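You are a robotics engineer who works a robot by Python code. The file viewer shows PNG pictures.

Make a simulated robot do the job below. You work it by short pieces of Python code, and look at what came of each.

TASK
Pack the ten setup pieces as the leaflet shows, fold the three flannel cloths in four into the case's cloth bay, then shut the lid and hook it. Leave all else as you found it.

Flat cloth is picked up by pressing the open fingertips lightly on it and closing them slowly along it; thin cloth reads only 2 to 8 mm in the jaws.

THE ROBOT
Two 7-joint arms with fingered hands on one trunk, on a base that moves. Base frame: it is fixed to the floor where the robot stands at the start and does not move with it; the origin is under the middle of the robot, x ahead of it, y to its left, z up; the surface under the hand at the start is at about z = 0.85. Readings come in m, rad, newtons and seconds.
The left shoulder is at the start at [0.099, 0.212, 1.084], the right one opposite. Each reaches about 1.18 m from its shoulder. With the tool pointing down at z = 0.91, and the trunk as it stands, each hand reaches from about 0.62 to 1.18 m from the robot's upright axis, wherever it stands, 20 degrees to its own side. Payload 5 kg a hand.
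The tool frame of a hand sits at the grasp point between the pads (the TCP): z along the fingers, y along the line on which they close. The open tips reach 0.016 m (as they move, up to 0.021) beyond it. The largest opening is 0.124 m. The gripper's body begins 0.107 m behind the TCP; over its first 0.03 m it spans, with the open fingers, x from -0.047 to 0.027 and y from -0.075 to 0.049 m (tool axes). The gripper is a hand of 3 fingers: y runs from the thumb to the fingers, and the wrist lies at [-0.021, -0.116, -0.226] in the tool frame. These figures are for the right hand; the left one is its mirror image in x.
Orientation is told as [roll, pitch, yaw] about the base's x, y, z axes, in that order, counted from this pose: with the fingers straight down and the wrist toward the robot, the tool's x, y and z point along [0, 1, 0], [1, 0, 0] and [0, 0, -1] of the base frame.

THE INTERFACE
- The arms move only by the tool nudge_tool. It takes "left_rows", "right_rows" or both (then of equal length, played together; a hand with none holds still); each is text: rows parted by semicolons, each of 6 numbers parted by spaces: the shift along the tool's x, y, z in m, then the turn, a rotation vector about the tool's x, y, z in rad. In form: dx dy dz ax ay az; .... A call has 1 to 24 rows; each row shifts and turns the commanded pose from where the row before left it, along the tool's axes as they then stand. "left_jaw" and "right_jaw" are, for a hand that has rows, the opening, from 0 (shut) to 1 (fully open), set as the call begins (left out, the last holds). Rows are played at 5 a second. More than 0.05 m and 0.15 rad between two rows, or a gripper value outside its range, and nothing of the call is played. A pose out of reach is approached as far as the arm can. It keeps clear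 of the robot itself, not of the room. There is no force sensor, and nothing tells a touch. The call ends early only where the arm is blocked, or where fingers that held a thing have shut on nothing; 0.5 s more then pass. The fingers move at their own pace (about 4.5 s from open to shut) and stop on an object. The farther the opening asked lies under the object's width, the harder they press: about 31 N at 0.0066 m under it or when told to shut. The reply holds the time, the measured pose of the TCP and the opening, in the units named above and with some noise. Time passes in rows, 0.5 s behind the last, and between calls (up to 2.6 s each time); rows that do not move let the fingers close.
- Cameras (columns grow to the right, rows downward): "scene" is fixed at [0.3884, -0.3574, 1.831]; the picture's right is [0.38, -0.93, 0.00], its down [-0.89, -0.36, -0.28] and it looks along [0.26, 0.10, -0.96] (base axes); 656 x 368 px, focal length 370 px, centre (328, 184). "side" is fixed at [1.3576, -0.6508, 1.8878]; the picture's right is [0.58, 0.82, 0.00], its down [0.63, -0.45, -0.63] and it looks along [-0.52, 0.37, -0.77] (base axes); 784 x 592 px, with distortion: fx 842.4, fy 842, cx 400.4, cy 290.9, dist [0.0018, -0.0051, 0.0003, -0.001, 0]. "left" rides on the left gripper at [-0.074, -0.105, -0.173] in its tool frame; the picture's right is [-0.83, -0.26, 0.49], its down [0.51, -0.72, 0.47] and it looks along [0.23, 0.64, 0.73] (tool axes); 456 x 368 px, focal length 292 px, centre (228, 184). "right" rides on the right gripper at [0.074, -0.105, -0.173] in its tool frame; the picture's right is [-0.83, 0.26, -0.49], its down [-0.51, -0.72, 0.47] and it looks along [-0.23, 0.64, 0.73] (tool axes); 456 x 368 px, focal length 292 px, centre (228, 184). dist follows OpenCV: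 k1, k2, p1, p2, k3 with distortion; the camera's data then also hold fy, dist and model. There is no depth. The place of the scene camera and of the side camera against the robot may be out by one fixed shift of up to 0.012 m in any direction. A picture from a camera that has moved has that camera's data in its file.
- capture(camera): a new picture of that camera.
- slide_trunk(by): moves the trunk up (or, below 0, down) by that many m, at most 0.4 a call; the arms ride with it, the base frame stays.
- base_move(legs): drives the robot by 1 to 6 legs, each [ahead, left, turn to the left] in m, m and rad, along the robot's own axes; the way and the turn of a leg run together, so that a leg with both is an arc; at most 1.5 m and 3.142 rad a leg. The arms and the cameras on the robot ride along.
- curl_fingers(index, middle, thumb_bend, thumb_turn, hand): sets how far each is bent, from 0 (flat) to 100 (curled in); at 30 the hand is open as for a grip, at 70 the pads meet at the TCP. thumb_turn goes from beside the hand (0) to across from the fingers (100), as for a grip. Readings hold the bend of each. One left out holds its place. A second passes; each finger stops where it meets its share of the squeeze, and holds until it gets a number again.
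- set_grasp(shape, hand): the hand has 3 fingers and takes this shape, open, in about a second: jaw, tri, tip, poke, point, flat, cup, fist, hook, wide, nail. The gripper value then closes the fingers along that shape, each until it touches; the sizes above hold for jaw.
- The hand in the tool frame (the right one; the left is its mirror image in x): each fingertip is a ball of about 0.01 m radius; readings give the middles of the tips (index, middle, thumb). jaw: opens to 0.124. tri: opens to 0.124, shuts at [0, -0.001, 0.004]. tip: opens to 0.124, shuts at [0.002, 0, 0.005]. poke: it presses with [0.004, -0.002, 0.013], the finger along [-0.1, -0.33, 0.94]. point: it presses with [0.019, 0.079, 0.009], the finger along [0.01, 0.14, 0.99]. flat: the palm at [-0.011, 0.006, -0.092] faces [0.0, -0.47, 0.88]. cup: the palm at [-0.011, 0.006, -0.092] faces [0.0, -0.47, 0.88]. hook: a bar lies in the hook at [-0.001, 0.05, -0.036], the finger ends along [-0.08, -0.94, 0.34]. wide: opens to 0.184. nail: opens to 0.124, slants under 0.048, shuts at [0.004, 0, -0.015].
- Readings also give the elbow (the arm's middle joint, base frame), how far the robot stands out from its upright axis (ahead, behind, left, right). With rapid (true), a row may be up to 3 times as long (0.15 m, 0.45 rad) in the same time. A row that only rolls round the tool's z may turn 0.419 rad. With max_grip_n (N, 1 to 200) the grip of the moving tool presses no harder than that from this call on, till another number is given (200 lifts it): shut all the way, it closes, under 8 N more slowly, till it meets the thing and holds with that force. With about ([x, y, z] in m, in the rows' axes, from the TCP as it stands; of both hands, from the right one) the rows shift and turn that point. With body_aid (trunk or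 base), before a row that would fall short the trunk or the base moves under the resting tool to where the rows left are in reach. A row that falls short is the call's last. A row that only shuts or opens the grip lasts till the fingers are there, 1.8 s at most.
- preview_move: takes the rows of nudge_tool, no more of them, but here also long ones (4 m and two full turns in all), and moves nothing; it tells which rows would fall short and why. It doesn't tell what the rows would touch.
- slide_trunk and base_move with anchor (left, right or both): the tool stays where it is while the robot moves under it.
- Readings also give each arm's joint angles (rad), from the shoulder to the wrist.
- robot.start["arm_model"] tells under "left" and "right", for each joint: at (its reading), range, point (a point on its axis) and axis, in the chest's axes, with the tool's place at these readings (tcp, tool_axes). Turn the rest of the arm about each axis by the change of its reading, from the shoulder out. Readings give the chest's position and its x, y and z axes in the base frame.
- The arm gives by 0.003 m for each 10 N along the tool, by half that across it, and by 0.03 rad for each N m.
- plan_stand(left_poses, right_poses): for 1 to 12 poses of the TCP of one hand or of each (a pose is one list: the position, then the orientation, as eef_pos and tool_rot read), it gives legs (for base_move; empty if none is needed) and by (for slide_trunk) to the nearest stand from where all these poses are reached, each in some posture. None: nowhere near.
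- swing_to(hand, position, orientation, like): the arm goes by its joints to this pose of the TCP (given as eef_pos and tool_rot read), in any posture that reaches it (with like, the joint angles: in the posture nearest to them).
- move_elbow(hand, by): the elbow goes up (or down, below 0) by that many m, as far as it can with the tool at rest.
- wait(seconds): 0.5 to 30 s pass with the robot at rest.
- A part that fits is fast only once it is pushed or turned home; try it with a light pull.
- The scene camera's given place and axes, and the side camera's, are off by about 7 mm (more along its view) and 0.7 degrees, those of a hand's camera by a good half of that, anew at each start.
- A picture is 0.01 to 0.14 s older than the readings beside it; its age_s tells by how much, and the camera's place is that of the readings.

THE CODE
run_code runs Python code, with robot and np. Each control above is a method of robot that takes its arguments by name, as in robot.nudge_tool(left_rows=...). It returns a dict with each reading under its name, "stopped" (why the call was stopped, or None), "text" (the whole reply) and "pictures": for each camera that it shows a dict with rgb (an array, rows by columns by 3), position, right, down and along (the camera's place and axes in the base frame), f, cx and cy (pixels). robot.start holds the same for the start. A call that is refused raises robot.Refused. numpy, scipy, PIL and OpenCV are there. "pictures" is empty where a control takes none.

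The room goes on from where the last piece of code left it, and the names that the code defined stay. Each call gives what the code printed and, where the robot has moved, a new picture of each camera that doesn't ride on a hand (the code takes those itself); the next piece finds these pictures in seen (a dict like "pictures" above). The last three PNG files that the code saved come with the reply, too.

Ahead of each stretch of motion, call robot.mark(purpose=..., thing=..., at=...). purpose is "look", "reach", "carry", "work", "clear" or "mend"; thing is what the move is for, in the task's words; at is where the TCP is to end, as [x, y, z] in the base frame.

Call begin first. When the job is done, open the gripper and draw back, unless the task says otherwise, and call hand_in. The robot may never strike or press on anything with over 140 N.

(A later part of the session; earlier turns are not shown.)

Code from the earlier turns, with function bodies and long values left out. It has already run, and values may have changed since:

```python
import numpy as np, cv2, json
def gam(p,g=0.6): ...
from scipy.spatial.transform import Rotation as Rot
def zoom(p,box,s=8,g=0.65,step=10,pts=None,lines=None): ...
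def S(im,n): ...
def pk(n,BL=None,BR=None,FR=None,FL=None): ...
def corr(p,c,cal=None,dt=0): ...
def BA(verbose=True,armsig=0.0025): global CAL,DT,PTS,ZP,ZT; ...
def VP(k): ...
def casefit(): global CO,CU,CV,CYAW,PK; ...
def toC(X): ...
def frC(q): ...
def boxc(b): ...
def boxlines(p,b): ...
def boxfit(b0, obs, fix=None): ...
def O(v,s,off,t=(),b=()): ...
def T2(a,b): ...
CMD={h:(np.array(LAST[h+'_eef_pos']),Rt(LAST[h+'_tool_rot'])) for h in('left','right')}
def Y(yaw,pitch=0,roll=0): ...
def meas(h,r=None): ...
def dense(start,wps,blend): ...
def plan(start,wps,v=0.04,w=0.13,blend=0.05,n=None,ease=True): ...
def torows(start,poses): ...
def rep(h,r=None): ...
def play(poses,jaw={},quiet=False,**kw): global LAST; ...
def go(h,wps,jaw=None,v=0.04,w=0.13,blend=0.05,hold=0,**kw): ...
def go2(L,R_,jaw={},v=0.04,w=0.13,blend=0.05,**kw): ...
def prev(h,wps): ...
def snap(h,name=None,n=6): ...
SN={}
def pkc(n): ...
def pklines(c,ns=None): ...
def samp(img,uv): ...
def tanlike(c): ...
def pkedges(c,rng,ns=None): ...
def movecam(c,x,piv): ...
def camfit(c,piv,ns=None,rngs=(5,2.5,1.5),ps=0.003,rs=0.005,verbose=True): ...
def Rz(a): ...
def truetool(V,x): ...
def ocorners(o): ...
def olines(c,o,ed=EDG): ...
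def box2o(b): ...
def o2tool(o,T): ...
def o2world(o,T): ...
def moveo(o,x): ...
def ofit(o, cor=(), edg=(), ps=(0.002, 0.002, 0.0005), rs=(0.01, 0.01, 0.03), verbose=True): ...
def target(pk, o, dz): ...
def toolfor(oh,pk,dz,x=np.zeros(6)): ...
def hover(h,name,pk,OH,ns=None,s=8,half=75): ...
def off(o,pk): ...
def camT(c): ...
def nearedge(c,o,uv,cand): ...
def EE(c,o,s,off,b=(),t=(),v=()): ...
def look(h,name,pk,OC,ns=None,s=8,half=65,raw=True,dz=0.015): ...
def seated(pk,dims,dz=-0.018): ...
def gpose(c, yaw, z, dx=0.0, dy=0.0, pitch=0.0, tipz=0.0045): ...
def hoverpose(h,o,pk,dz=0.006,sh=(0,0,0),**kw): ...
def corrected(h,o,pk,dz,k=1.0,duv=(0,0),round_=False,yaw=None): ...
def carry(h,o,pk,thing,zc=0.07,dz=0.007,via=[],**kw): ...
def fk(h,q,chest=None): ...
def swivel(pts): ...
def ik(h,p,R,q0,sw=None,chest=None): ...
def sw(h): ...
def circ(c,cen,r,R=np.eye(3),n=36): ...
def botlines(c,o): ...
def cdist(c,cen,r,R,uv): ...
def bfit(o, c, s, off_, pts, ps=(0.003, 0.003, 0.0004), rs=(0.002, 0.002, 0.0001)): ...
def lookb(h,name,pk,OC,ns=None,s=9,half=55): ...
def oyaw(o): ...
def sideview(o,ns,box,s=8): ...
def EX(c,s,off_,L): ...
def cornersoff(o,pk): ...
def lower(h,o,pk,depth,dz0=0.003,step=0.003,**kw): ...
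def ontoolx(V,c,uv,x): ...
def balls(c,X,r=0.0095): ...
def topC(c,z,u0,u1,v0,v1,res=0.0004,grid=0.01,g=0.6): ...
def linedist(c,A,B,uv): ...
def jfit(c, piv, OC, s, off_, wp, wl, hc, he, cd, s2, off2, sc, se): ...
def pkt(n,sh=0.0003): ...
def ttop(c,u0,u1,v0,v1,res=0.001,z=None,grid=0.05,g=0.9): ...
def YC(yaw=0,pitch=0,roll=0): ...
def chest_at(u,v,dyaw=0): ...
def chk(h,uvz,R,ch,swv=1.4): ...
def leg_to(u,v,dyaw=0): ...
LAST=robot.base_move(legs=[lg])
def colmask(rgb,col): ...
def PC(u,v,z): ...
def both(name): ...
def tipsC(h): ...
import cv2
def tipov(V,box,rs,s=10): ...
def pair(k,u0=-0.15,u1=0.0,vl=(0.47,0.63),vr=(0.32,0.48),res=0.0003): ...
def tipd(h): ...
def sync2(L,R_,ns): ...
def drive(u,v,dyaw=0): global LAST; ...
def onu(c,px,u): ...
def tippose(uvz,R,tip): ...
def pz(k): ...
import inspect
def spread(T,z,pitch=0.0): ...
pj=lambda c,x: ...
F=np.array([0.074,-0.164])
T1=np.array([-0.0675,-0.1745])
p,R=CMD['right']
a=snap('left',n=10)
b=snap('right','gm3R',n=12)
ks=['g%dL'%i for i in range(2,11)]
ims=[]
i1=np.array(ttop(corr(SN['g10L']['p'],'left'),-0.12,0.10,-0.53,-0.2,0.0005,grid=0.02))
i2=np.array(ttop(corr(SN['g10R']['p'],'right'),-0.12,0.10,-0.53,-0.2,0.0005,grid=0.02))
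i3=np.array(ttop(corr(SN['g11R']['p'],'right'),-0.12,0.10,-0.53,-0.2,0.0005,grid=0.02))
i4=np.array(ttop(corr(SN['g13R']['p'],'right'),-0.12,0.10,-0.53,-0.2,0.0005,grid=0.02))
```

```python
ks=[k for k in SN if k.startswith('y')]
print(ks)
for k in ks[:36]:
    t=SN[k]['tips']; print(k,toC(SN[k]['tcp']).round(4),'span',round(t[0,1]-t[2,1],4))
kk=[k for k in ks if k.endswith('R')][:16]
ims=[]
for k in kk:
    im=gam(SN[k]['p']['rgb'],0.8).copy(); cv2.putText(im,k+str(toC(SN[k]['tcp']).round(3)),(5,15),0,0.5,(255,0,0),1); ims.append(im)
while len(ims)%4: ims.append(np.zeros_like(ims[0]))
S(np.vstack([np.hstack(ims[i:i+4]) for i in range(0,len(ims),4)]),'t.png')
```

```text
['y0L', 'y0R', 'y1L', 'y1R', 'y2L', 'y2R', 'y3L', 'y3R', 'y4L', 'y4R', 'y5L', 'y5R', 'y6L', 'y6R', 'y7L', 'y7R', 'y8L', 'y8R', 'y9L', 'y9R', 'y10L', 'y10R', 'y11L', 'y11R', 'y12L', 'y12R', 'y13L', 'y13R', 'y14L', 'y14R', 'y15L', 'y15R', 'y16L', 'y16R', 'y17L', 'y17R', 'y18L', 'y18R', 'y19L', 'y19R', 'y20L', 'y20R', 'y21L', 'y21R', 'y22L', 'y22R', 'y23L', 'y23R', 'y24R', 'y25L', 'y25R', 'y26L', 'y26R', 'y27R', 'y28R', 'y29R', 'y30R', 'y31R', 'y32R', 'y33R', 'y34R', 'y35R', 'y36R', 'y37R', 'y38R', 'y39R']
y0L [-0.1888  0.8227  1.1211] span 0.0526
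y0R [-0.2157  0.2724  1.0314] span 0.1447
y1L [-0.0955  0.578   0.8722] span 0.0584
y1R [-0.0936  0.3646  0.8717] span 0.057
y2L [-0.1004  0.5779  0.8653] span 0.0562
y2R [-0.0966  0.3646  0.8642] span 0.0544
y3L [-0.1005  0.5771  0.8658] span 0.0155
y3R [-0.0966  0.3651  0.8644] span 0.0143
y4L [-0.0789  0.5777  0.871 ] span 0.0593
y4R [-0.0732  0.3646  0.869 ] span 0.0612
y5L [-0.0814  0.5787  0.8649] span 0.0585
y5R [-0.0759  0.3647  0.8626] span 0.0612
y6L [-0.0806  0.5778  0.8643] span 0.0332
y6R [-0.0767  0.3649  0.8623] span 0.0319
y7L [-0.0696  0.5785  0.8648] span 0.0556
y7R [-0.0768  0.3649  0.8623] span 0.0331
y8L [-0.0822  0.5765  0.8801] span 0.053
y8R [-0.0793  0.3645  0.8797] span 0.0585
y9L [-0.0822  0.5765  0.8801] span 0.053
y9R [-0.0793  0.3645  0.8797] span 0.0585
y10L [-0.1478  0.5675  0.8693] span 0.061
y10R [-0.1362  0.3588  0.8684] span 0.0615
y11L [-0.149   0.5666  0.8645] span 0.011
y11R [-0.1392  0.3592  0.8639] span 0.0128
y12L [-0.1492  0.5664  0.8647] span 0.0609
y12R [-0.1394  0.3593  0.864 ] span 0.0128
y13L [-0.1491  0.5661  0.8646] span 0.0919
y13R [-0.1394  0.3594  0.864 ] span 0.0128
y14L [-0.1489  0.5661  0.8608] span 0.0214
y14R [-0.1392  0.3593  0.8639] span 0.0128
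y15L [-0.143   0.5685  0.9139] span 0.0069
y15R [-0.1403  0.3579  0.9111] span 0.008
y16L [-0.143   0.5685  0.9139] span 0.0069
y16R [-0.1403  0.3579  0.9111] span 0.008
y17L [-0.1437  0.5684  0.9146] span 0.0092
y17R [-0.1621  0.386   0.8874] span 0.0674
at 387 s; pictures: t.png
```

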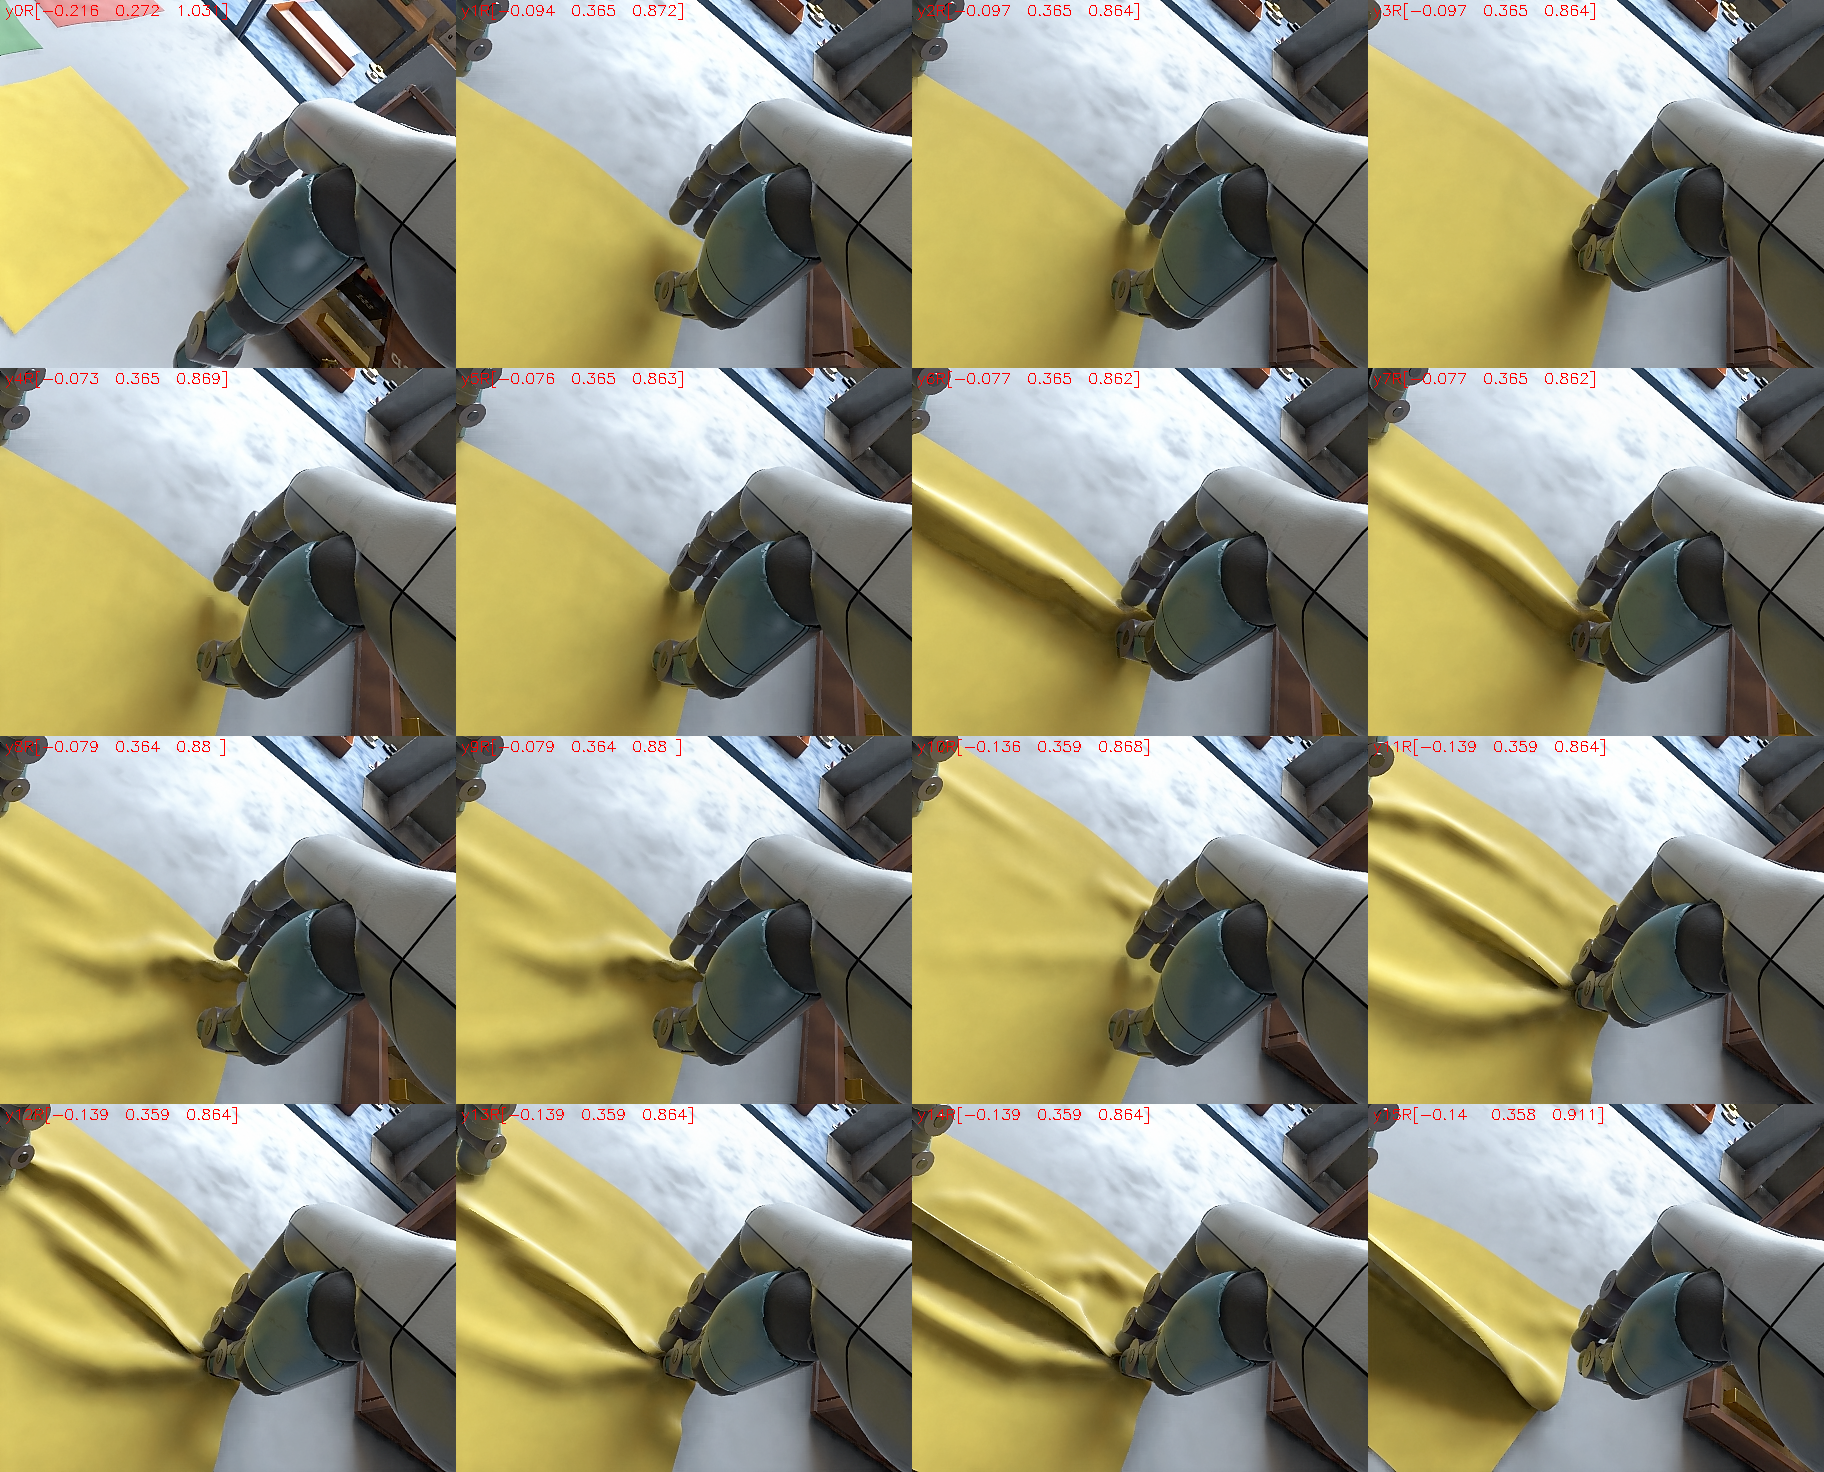

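```python
for k in ks[36:]:
    t=SN[k]['tips']; print(k,toC(SN[k]['tcp']).round(4),'span',round(t[0,1]-t[2,1],4), 'yaw',round(np.arctan2(SN[k]['R'][:,1]@CV,SN[k]['R'][:,1]@CU),2))
kk=['y%d%s'%(i,s) for i in range(17,24) for s in 'LR']+['y24R','y25R']
ims=[]
for k in kk:
    im=gam(SN[k]['p']['rgb'],0.8).copy(); cv2.putText(im,k+str(toC(SN[k]['tcp']).round(3)),(5,15),0,0.5,(255,0,0),1); ims.append(im)
while len(ims)%4: ims.append(np.zeros_like(ims[0]))
S(np.vstack([np.hstack(ims[i:i+4]) for i in range(0,len(ims),4)]),'t.png')
```

```text
y18L [-0.1438  0.5683  0.9146] span 0.0092 yaw -0.12
y18R [-0.1633  0.3893  0.8658] span 0.018 yaw 0.12
y19L [-0.089   0.5684  0.9798] span 0.0092 yaw -0.08
y19R [-0.0888  0.3794  0.9533] span 0.018 yaw 0.08
y20L [-0.2319  0.5665  0.8957] span 0.0092 yaw 0.02
y20R [-0.2052  0.378   0.8916] span 0.018 yaw 0.16
y21L [-0.2697  0.5726  0.884 ] span 0.0908 yaw -0.02
y21R [-0.254   0.3718  0.8849] span 0.0915 yaw 0.19
y22L [-0.2194  0.7401  1.0003] span 0.0908 yaw -0.05
y22R [-0.2022  0.4758  0.8909] span 0.0993 yaw 1.57
y23L [-0.2193  0.7403  1.    ] span 0.0908 yaw -0.05
y23R [-0.206   0.4732  0.8641] span 0.0993 yaw 1.57
y24R [-0.2062  0.4734  0.8633] span 0.0993 yaw 1.57
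y25L [-0.2199  0.7402  1.0005] span 0.0908 yaw -0.05
y25R [-0.2064  0.4737  0.8646] span 0.0212 yaw 1.57
y26L [-0.2194  0.7403  1.0002] span 0.0908 yaw -0.05
y26R [-0.169   0.4393  1.0358] span 0.0202 yaw 1.57
y27R [-0.2596 -0.1893  0.9955] span 0.0195 yaw 0.0
y28R [-0.1345 -0.1276  0.9168] span 0.0195 yaw 0.0
y29R [ 0.0292 -0.121   0.8949] span 0.0195 yaw 0.0
y30R [-0.0102 -0.1686  0.9853] span 0.0865 yaw -0.0
y31R [-0.0396 -0.1269  0.9258] span 0.0605 yaw 1.6
y32R [-0.0487 -0.1235  0.8857] span 0.0694 yaw 1.68
y33R [-0.0487 -0.1233  0.886 ] span 0.0175 yaw 1.68
y34R [-0.0494 -0.0674  0.9082] span 0.0175 yaw 1.5
y35R [-0.0583 -0.0834  0.9455] span 0.0808 yaw 1.55
y36R [-0.0695 -0.1489  0.9899] span 0.0903 yaw 0.6
y37R [-0.1313 -0.133   0.8773] span 0.1115 yaw 0.17
y38R [-0.1135 -0.1288  0.8756] span 0.1115 yaw 0.17
y39R [-0.1398 -0.0993  1.    ] span 0.1115 yaw 0.1
at 387 s; pictures: t.png
```

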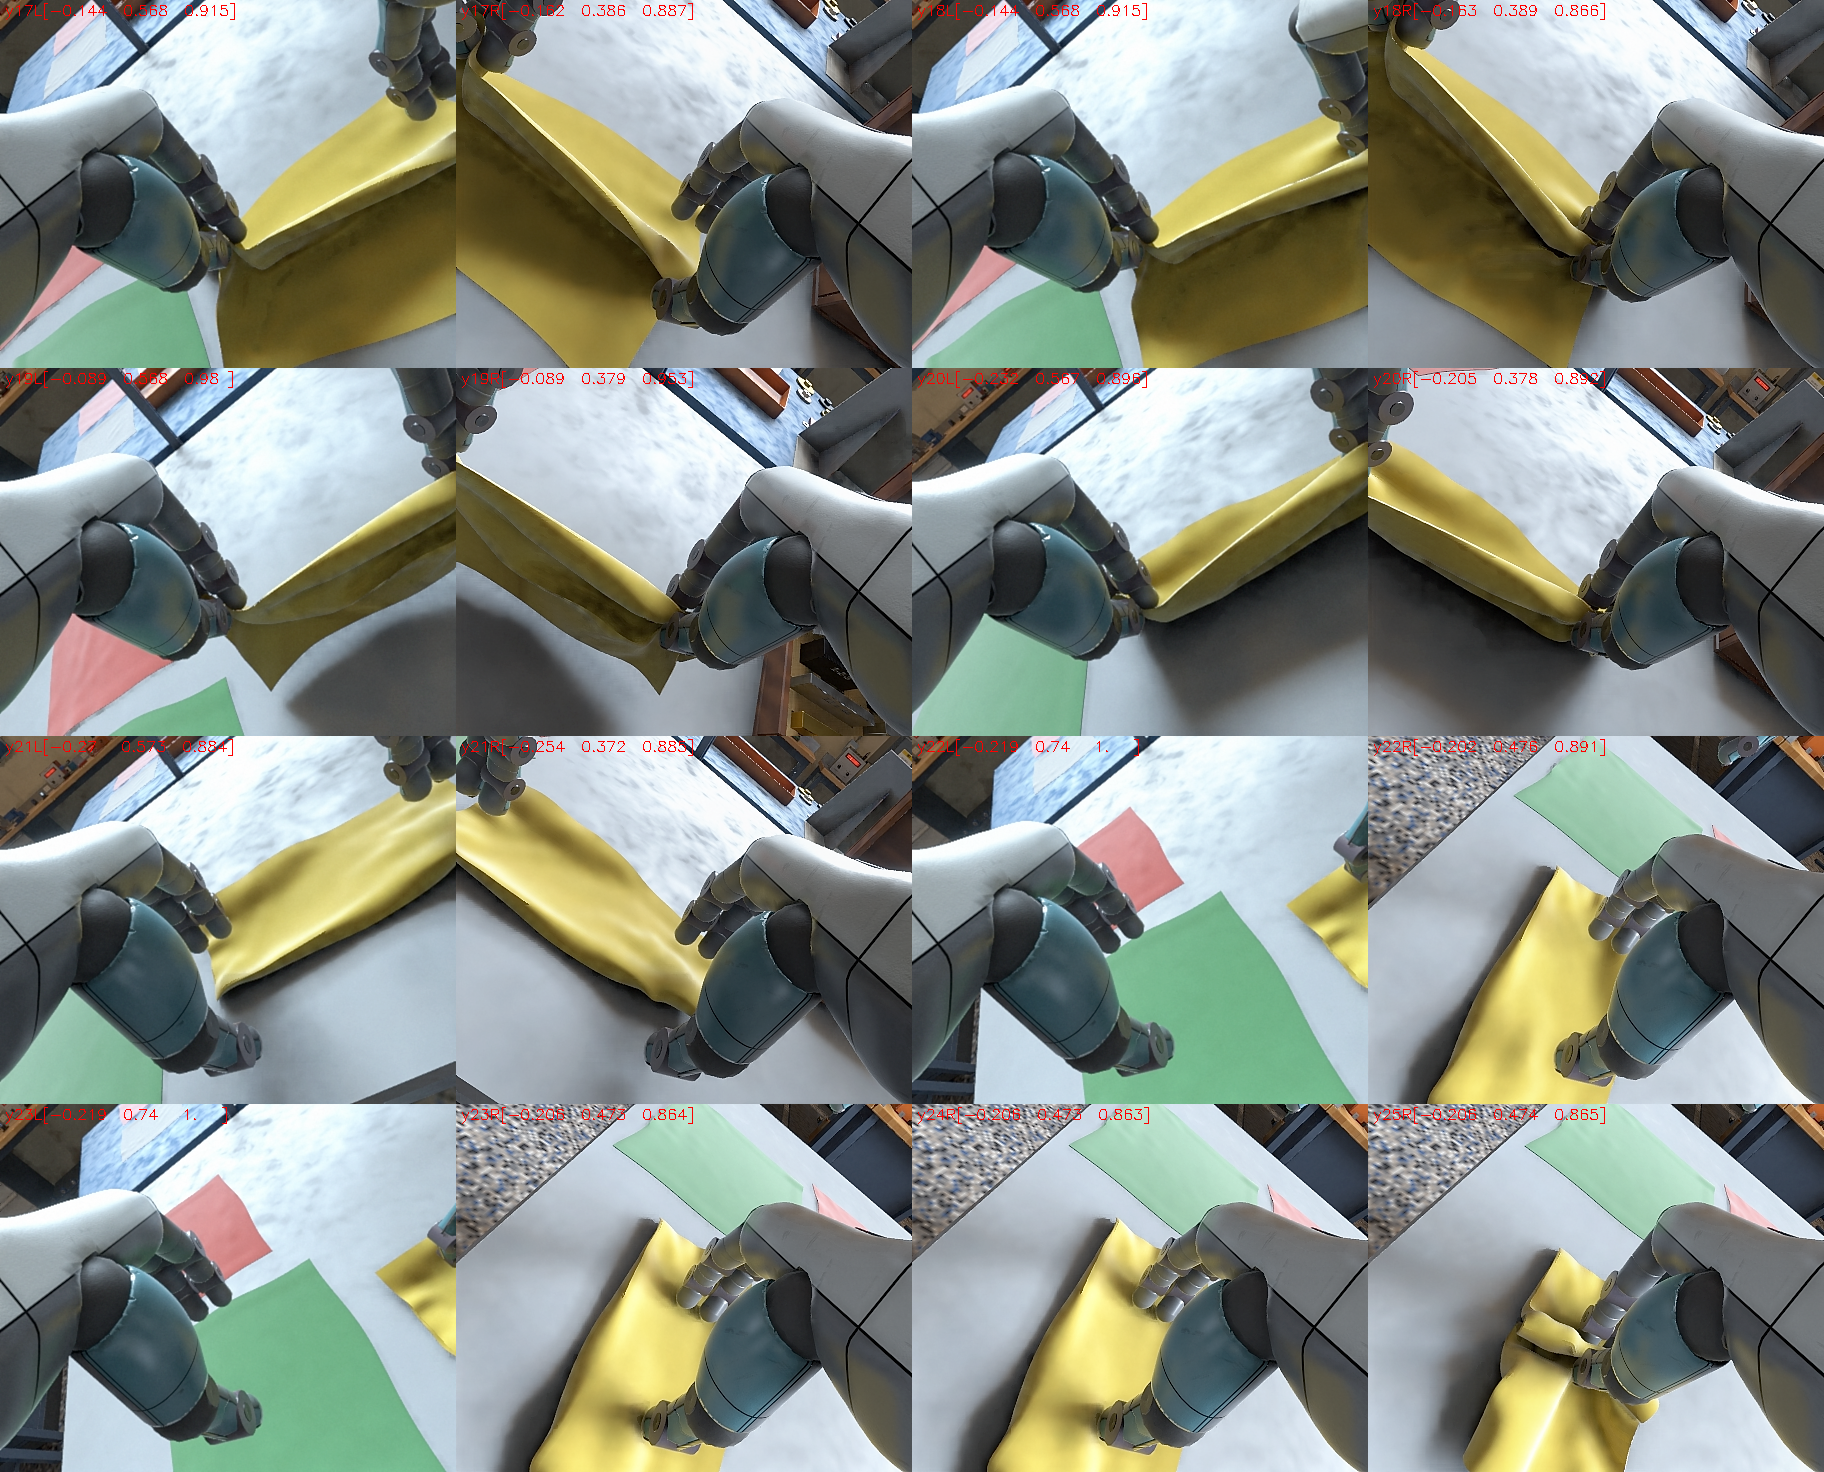

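```python
def spread2(T,zt,zf):
    d=F-T; L=np.linalg.norm(d); yaw=np.arctan2(d[1],d[0]); m=(F+T)/2
    tz=np.interp(L,[0.08,0.108,0.133,0.144],[0.0039,0.0034,0.0029,0.001]); fz=0.005
    p=((zt+tz)-(zf+fz))/L
    z=zf+fz+p*L/2
    return (PC(m[0],m[1],z),YC(yaw,p))
F=np.array([0.074,-0.164]); Ta=np.array([-0.024,-0.1755])
robot.mark(purpose='mend',thing='green flannel cloth',at=list(spread2(Ta,0.87,0.87)[0]))
pa,Ra=spread2(Ta,0.879,0.889)
off=frC([-0.014,-0.011,0])-frC([0,0,0])
go('right',[(pa+off+[0,0,0.06],Ra),(pa+off,Ra)],jaw=0.0765,v=0.022,w=0.1,blend=0.02,quiet=True)
print(tipsC('right'))
go('right',[(pa,Ra)],v=0.008)
print(tipsC('right'))
a=snap('left',n=6); b=snap('right',n=6)
S(zoom(a['p'],(295,0,456,120),7,0.55,0),'z1.png')
S(zoom(b['p'],(0,100,300,368),3.5,0.55,0),'z3.png')
```

```text
[[ 0.05744152 -0.16629791  0.89064838]
 [ 0.06065615 -0.19008557  0.89039626]
 [-0.03831039 -0.18513955  0.88061823]]
right pos [ 0.8267 -0.3148  0.8886] rpy [0.002, -0.113, -0.133] err mm [-1.2  1.3  0.3] rot err [ 0.002  0.003 -0.   ] gap 0.0753 tips [[0.008, 0.0481, 0.0044], [-0.016, 0.0485, 0.0047], [0.0004, -0.0497, 0.0032]] q [2.246, 0.218, -2.026, 1.319, 1.033, -0.841, 1.326] elb [0.3582, -0.577, 1.249]
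[[ 0.07051397 -0.15522095  0.88966771]
 [ 0.0737334  -0.1790074   0.88936703]
 [-0.02525569 -0.17406707  0.87981705]]
at 391 s; pictures: scene, side, z1.png, z3.png
```

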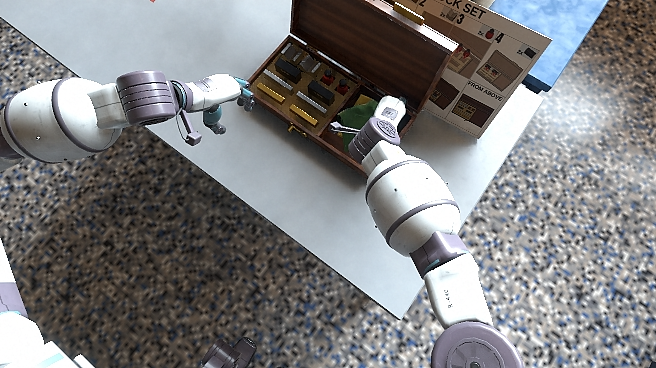

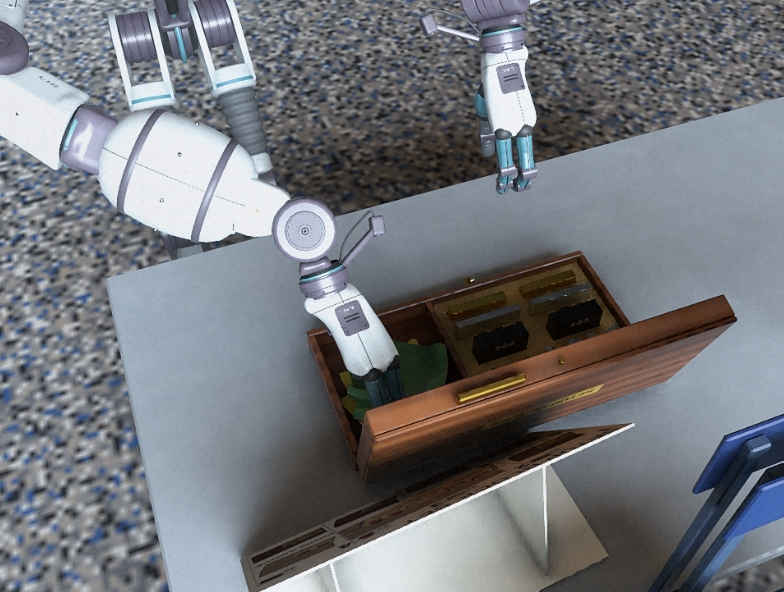

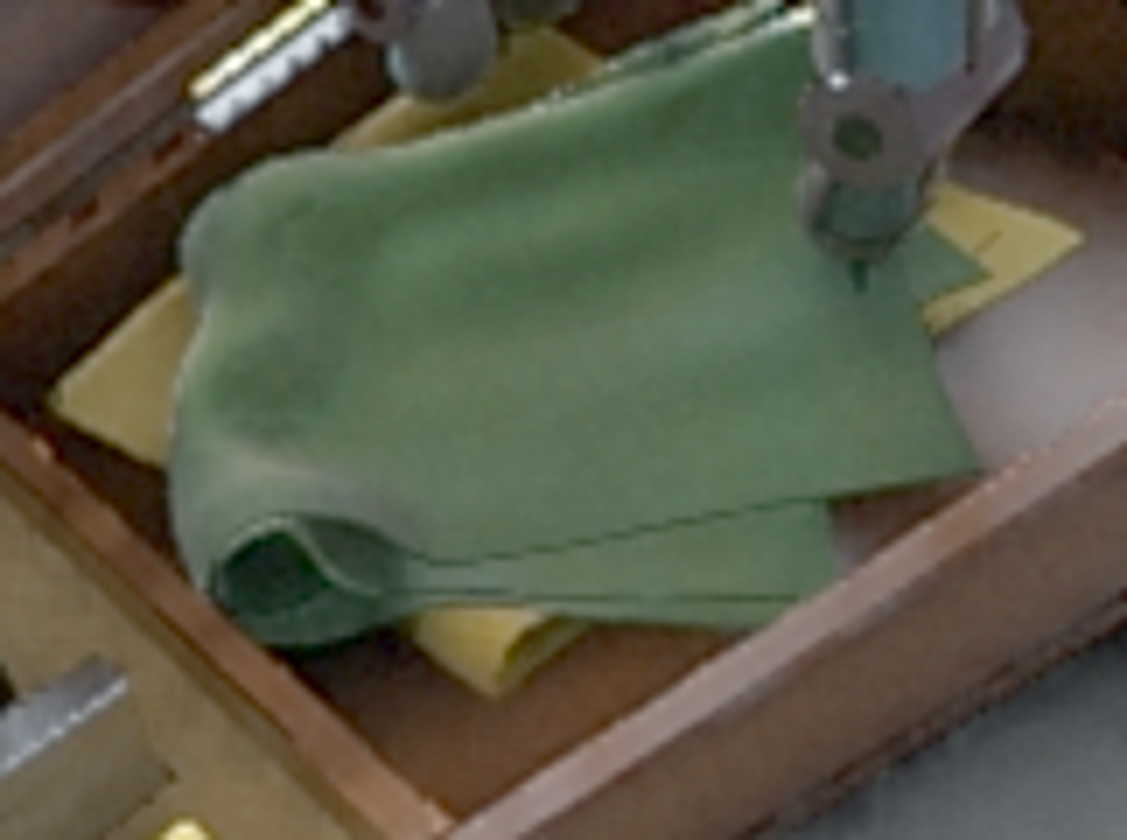

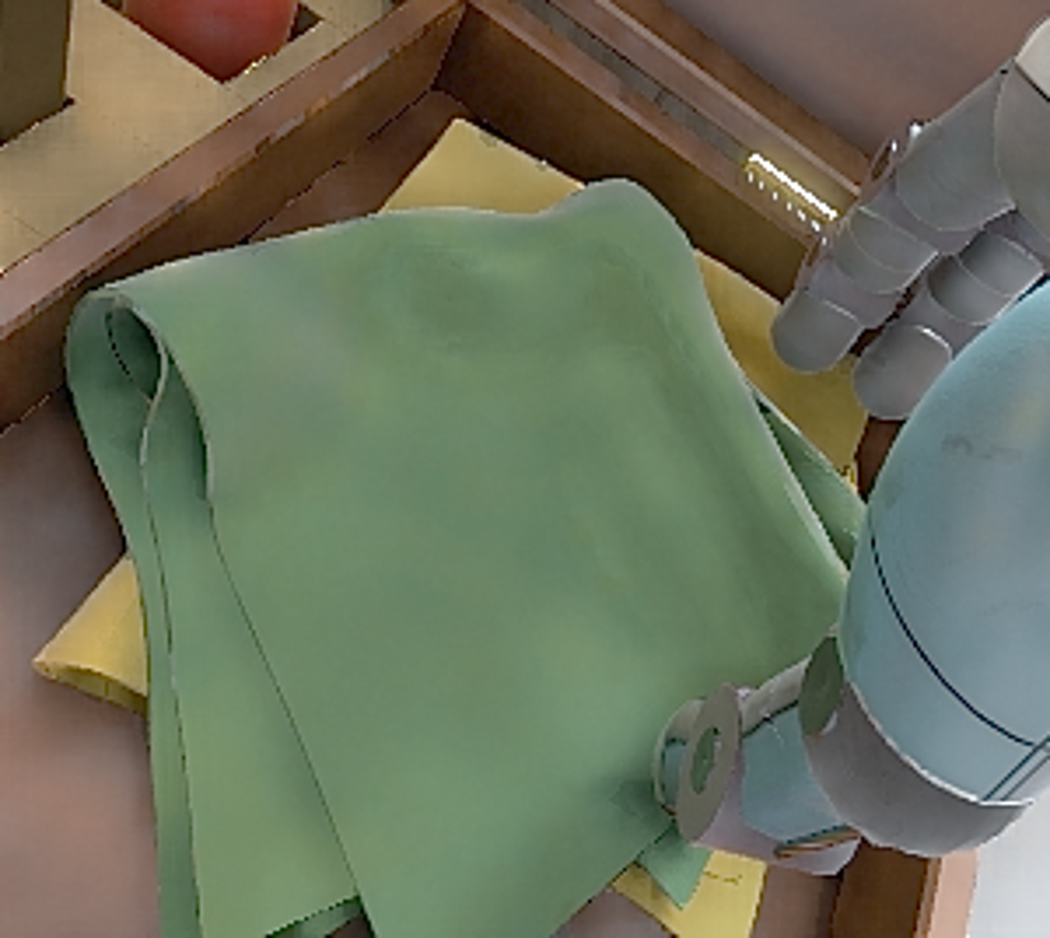

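```python
Ta=np.array([-0.025,-0.1775])
go('right',[spread2(Ta,0.8705,0.8700)],v=0.005,w=0.04)
print(tipsC('right'))
Tb=np.array([-0.047,-0.168])
play({'right':plan(CMD['right'],[spread2(Tb,0.8695,0.8690)],n=3,ease=False)},{'right':0.098})
print(tipsC('right'))
a=snap('left',n=5); b=snap('right',n=5)
S(zoom(a['p'],(295,0,456,120),7,0.55,0),'z1.png')
S(zoom(b['p'],(0,100,300,368),3.5,0.55,0),'z3.png')
```

```text
right pos [ 0.8265 -0.3152  0.8786] rpy [-0.002, -0.012, -0.113] err mm [-0.7  1.8  4.1] rot err [-0.002 -0.002  0.001] gap 0.0741 tips [[0.008, 0.0481, 0.0044], [-0.0159, 0.0477, 0.003], [0.0008, -0.0485, 0.0029]] q [2.229, 0.19, -2.019, 1.232, 1.211, -0.845, 1.148] elb [0.364, -0.5649, 1.243]
[[ 0.07000391 -0.15475628  0.87476151]
 [ 0.0728384  -0.1784884   0.87620441]
 [-0.02473265 -0.17501729  0.87511663]]
right pos [ 0.8169 -0.3081  0.8767] rpy [-0.002, -0.018, -0.211] err mm [-0.8  1.5  3.4] rot err [-0.003 -0.006  0.005] gap 0.1011 tips [[0.0082, 0.0578, 0.0048], [-0.0147, 0.0622, 0.0048], [0.0005, -0.0605, 0.005]] q [2.238, 0.178, -2.025, 1.269, 1.155, -0.913, 1.302] elb [0.3661, -0.56, 1.247]
[[ 0.06985305 -0.15430336  0.87292473]
 [ 0.07512596 -0.17701791  0.87304972]
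 [-0.04804243 -0.16653125  0.87061088]]
at 394 s; pictures: scene, side, z1.png, z3.png
```

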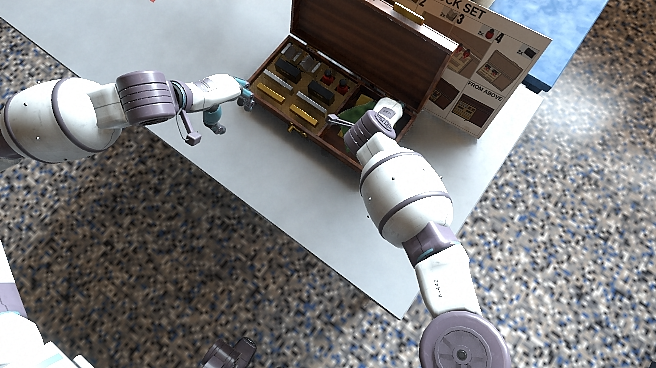

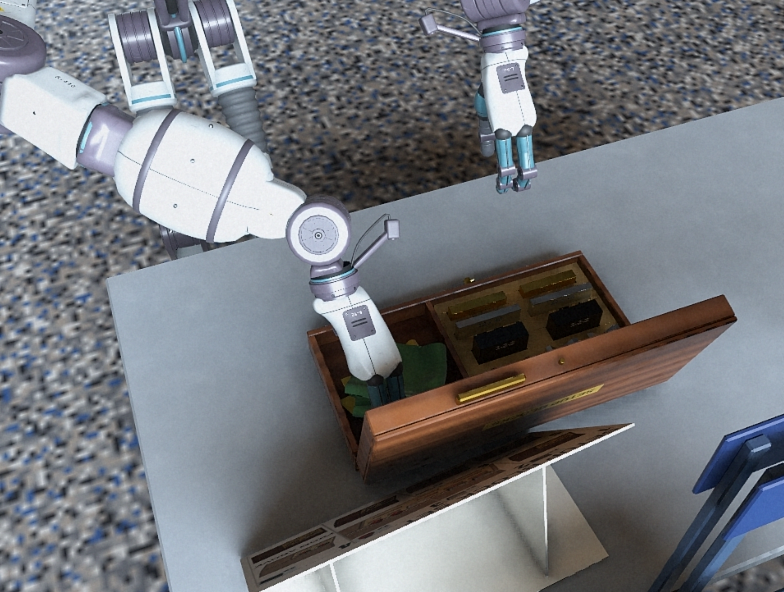

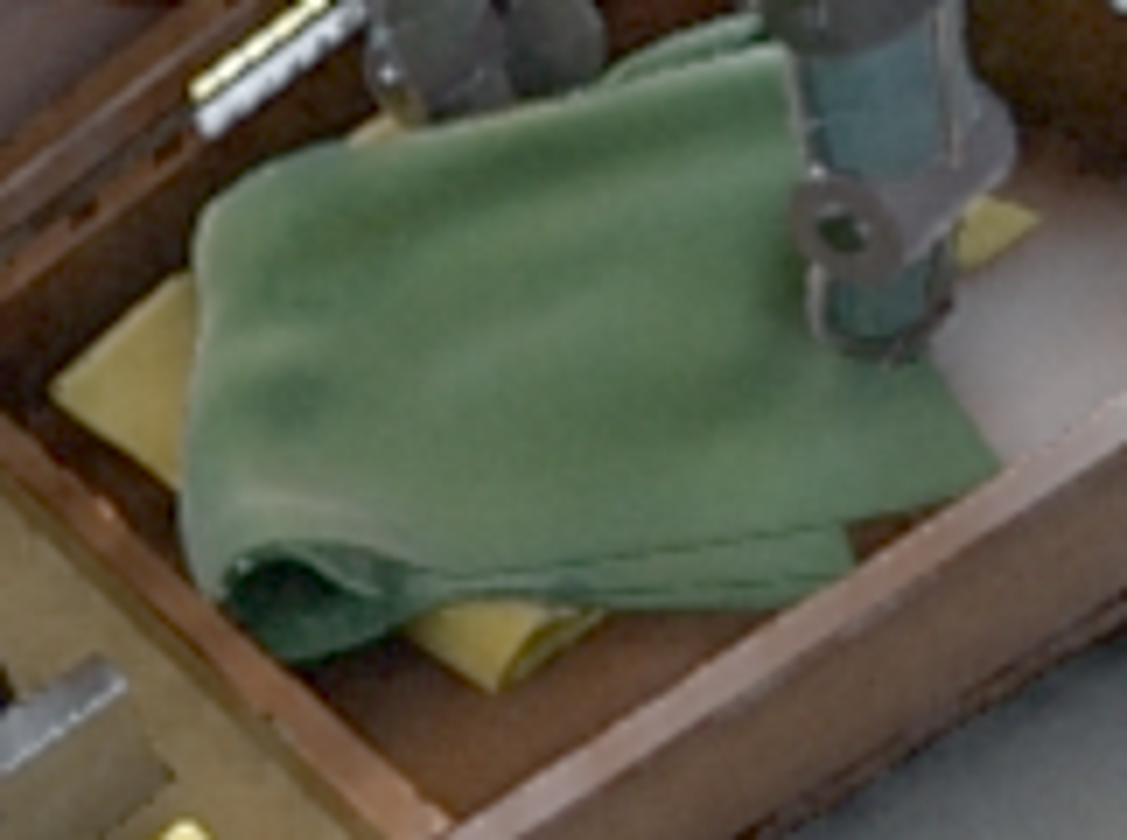

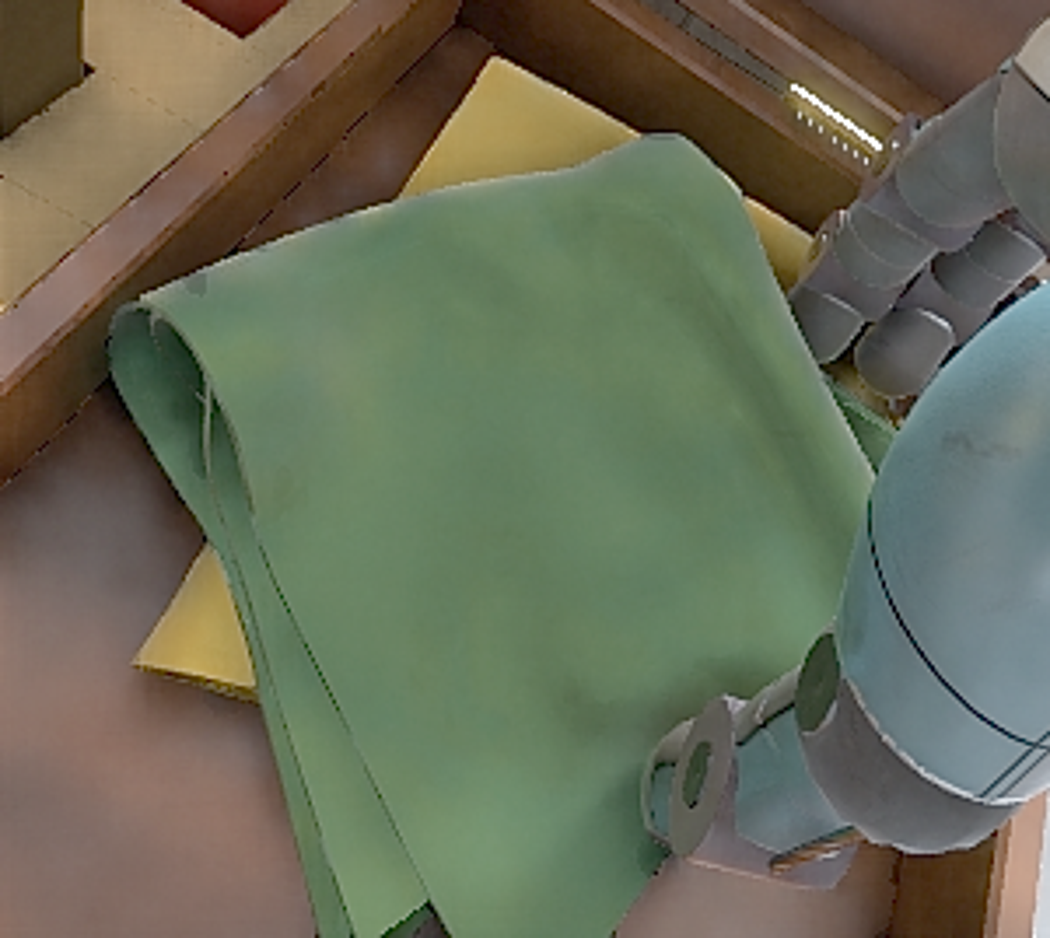

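```python
robot.mark(purpose='clear',thing='green flannel cloth',at=list(PC(-0.02,-0.22,1.0)))
p,R=CMD['right']
go('right',[(p+[0,0,0.06],R),(PC(-0.02,-0.22,1.0),YC(0.06,0.0))],v=0.025,w=0.1,blend=0.02)
a=snap('left',n=10); b=snap('right','gm4R',n=12)
S(zoom(a['p'],(295,0,456,120),7,0.55,0),'z1.png')
S(np.array(topC(corr(b['p'],'right'),0.865,-0.13,0.13,-0.25,0.0,0.0003,0.02)),'t.png')
```

```text
right pos [ 0.771  -0.3526  1.0011] rpy [-0.003, -0.004, -0.192] err mm [-0.9  1.1  1.1] rot err [-0.004 -0.003 -0.003] gap 0.099 tips [[0.0082, 0.0578, 0.0048], [-0.0146, 0.0583, 0.0047], [-0.0004, -0.0597, 0.0045]] q [2.414, 0.337, -1.979, 1.468, 1.281, -1.004, 1.211] elb [0.3171, -0.6229, 1.3262]
at 396 s; pictures: scene, side, z1.png, t.png
```

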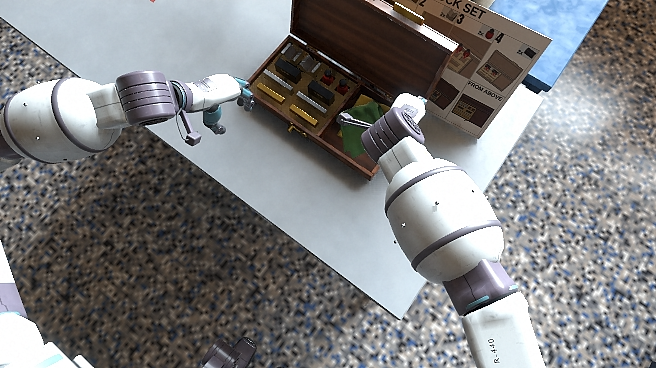

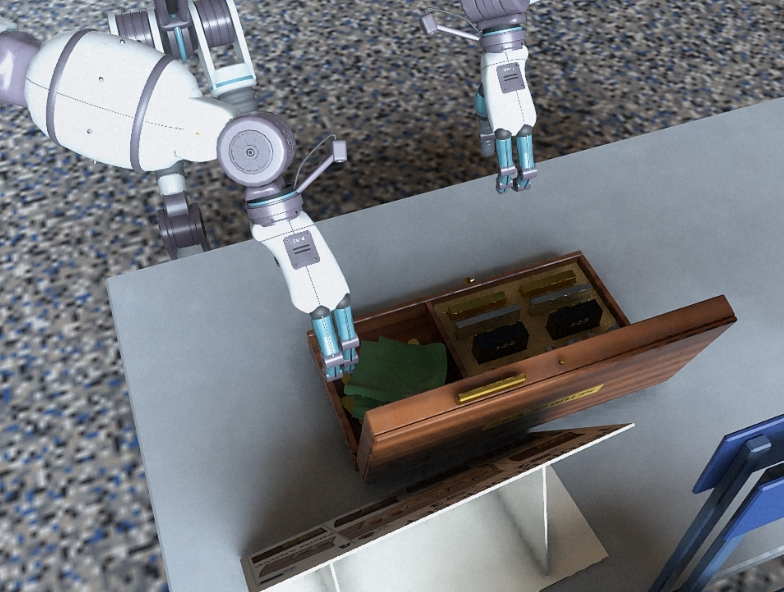

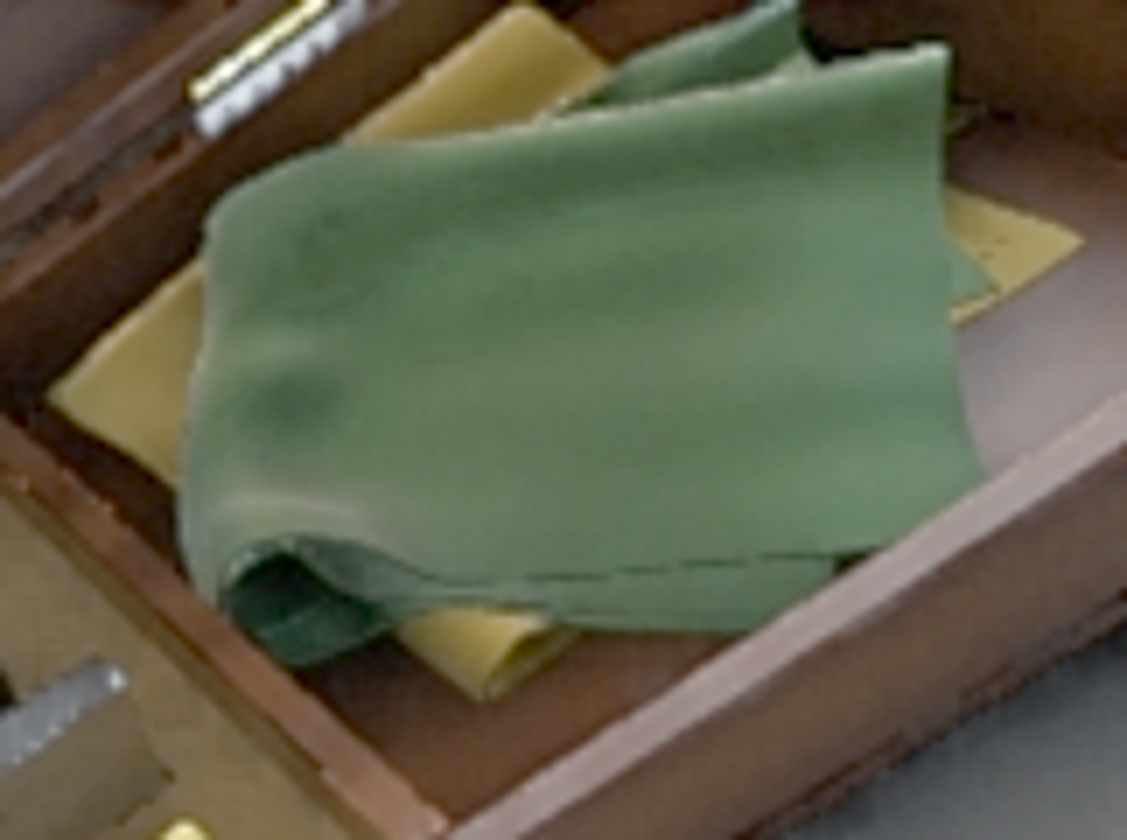

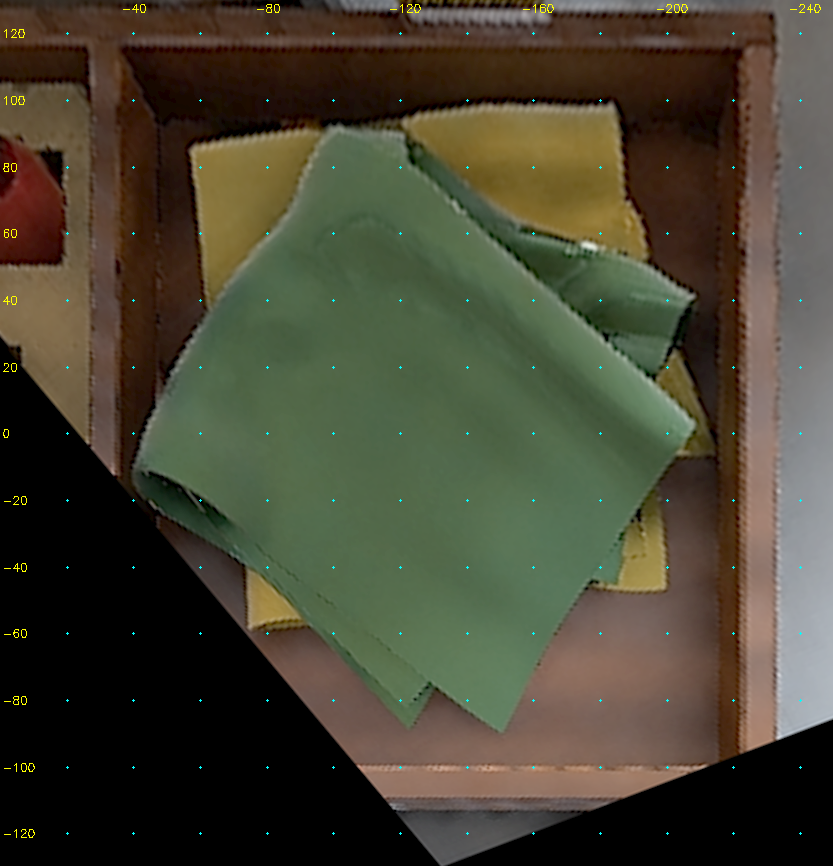

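```python
print(toC(LAST['left_elbow']),toC(LAST['right_elbow']),LAST['stands out'],LAST['robot x, y, heading'])
for k in ['g0L','g0R','g1L','g5L','g5R']:
    print(k,toC(SN[k]['tcp']).round(3))
S(np.vstack([np.hstack([gam(SN[k]['p']['rgb'],0.7) for k in ['g0L','g5L']]),np.hstack([gam(SN[k]['p']['rgb'],0.7) for k in ['y0L','y22L']])]),'t.png')
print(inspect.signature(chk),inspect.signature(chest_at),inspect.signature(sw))
P=lambda u,v,z,y: list(PC(u,v,z))+list(Rot.from_matrix(YC(y)@Y(0).T).as_euler('xyz'))
print(robot.plan_stand(left_poses=[P(0.116,0.915,0.862,-0.03)],right_poses=[P(0.122,0.708,0.862,0.09)])['text'])
```

```text
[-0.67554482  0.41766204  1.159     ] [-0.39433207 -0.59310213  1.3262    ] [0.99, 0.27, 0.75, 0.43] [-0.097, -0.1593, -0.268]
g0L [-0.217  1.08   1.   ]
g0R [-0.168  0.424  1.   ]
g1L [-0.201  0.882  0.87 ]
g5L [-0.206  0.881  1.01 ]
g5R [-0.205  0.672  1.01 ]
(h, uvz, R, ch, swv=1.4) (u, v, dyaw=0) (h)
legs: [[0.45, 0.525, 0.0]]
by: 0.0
at 396 s; pictures: scene, side, t.png
```

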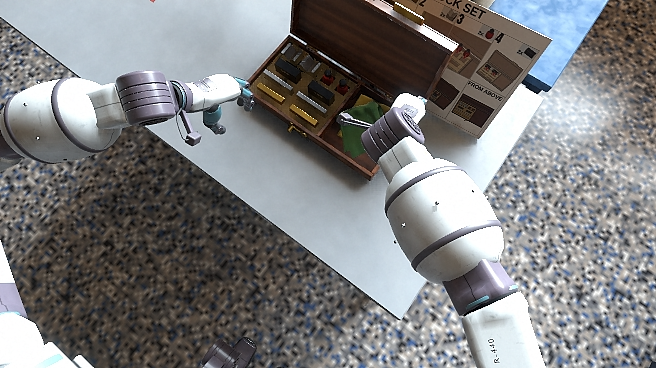

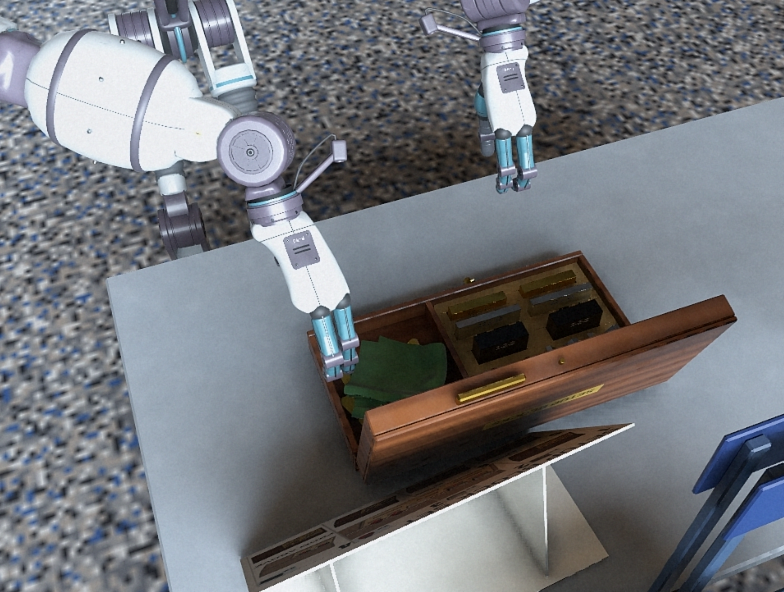

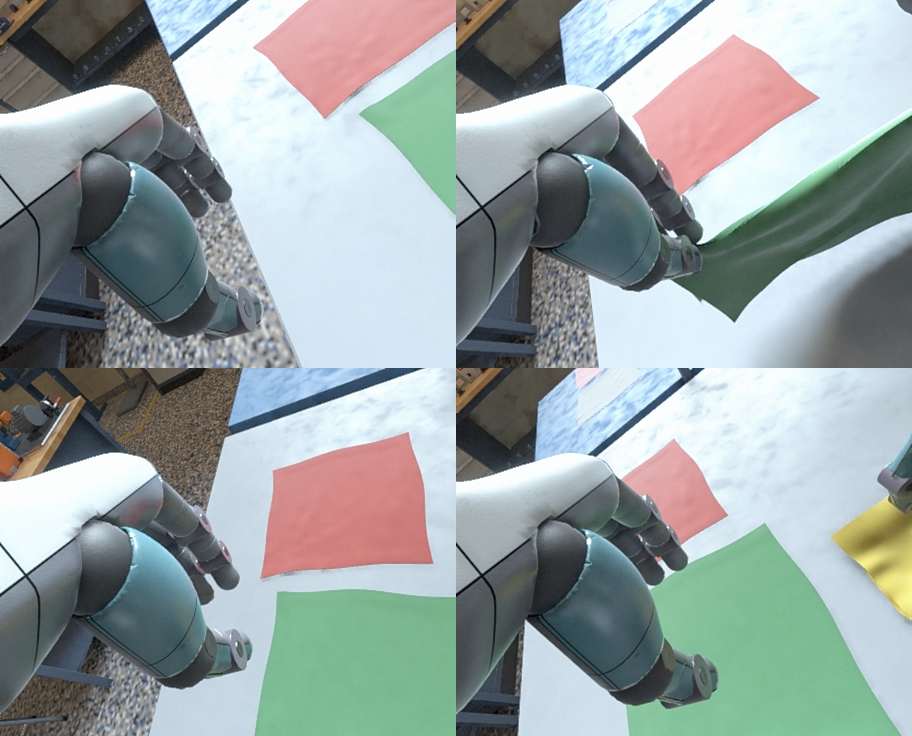

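```python
ch=chest_at(-0.86,0.73)
print(chk('left',[0.116,0.915,0.862],YC(-0.03),ch)); print(chk('right',[0.122,0.708,0.862],YC(0.09),ch))
robot.mark(purpose='reach',thing='red flannel cloth',at=list(PC(0.122,0.708,0.87)))
drive(-0.86,0.73)
a,b=both('r0')
S(np.hstack([np.array(ttop(corr(a['p'],'left'),-0.08,0.3,0.62,1.0,0.0006,grid=0.02)),np.array(ttop(corr(b['p'],'right'),-0.08,0.3,0.62,1.0,0.0006,grid=0.02))]),'t.png')
```

```text
left [0.116, 0.915, 0.862] [ 1.85  0.58 -1.37  1.24  0.94 -1.05  0.72] err 0.000 elbow [-0.37  1.17  1.1 ]
None
right [0.122, 0.708, 0.862] [ 1.88  0.35 -1.42  1.14  0.9  -1.07  0.81] err 0.000 elbow [-0.33  0.39  1.1 ]
None
base [-0.8722  0.7359  0.    ] -0.242 None L [-0.185  1.118  1.011] R [0.023 0.784 1.001]
at 405 s; pictures: scene, side, h.png, t.png
```

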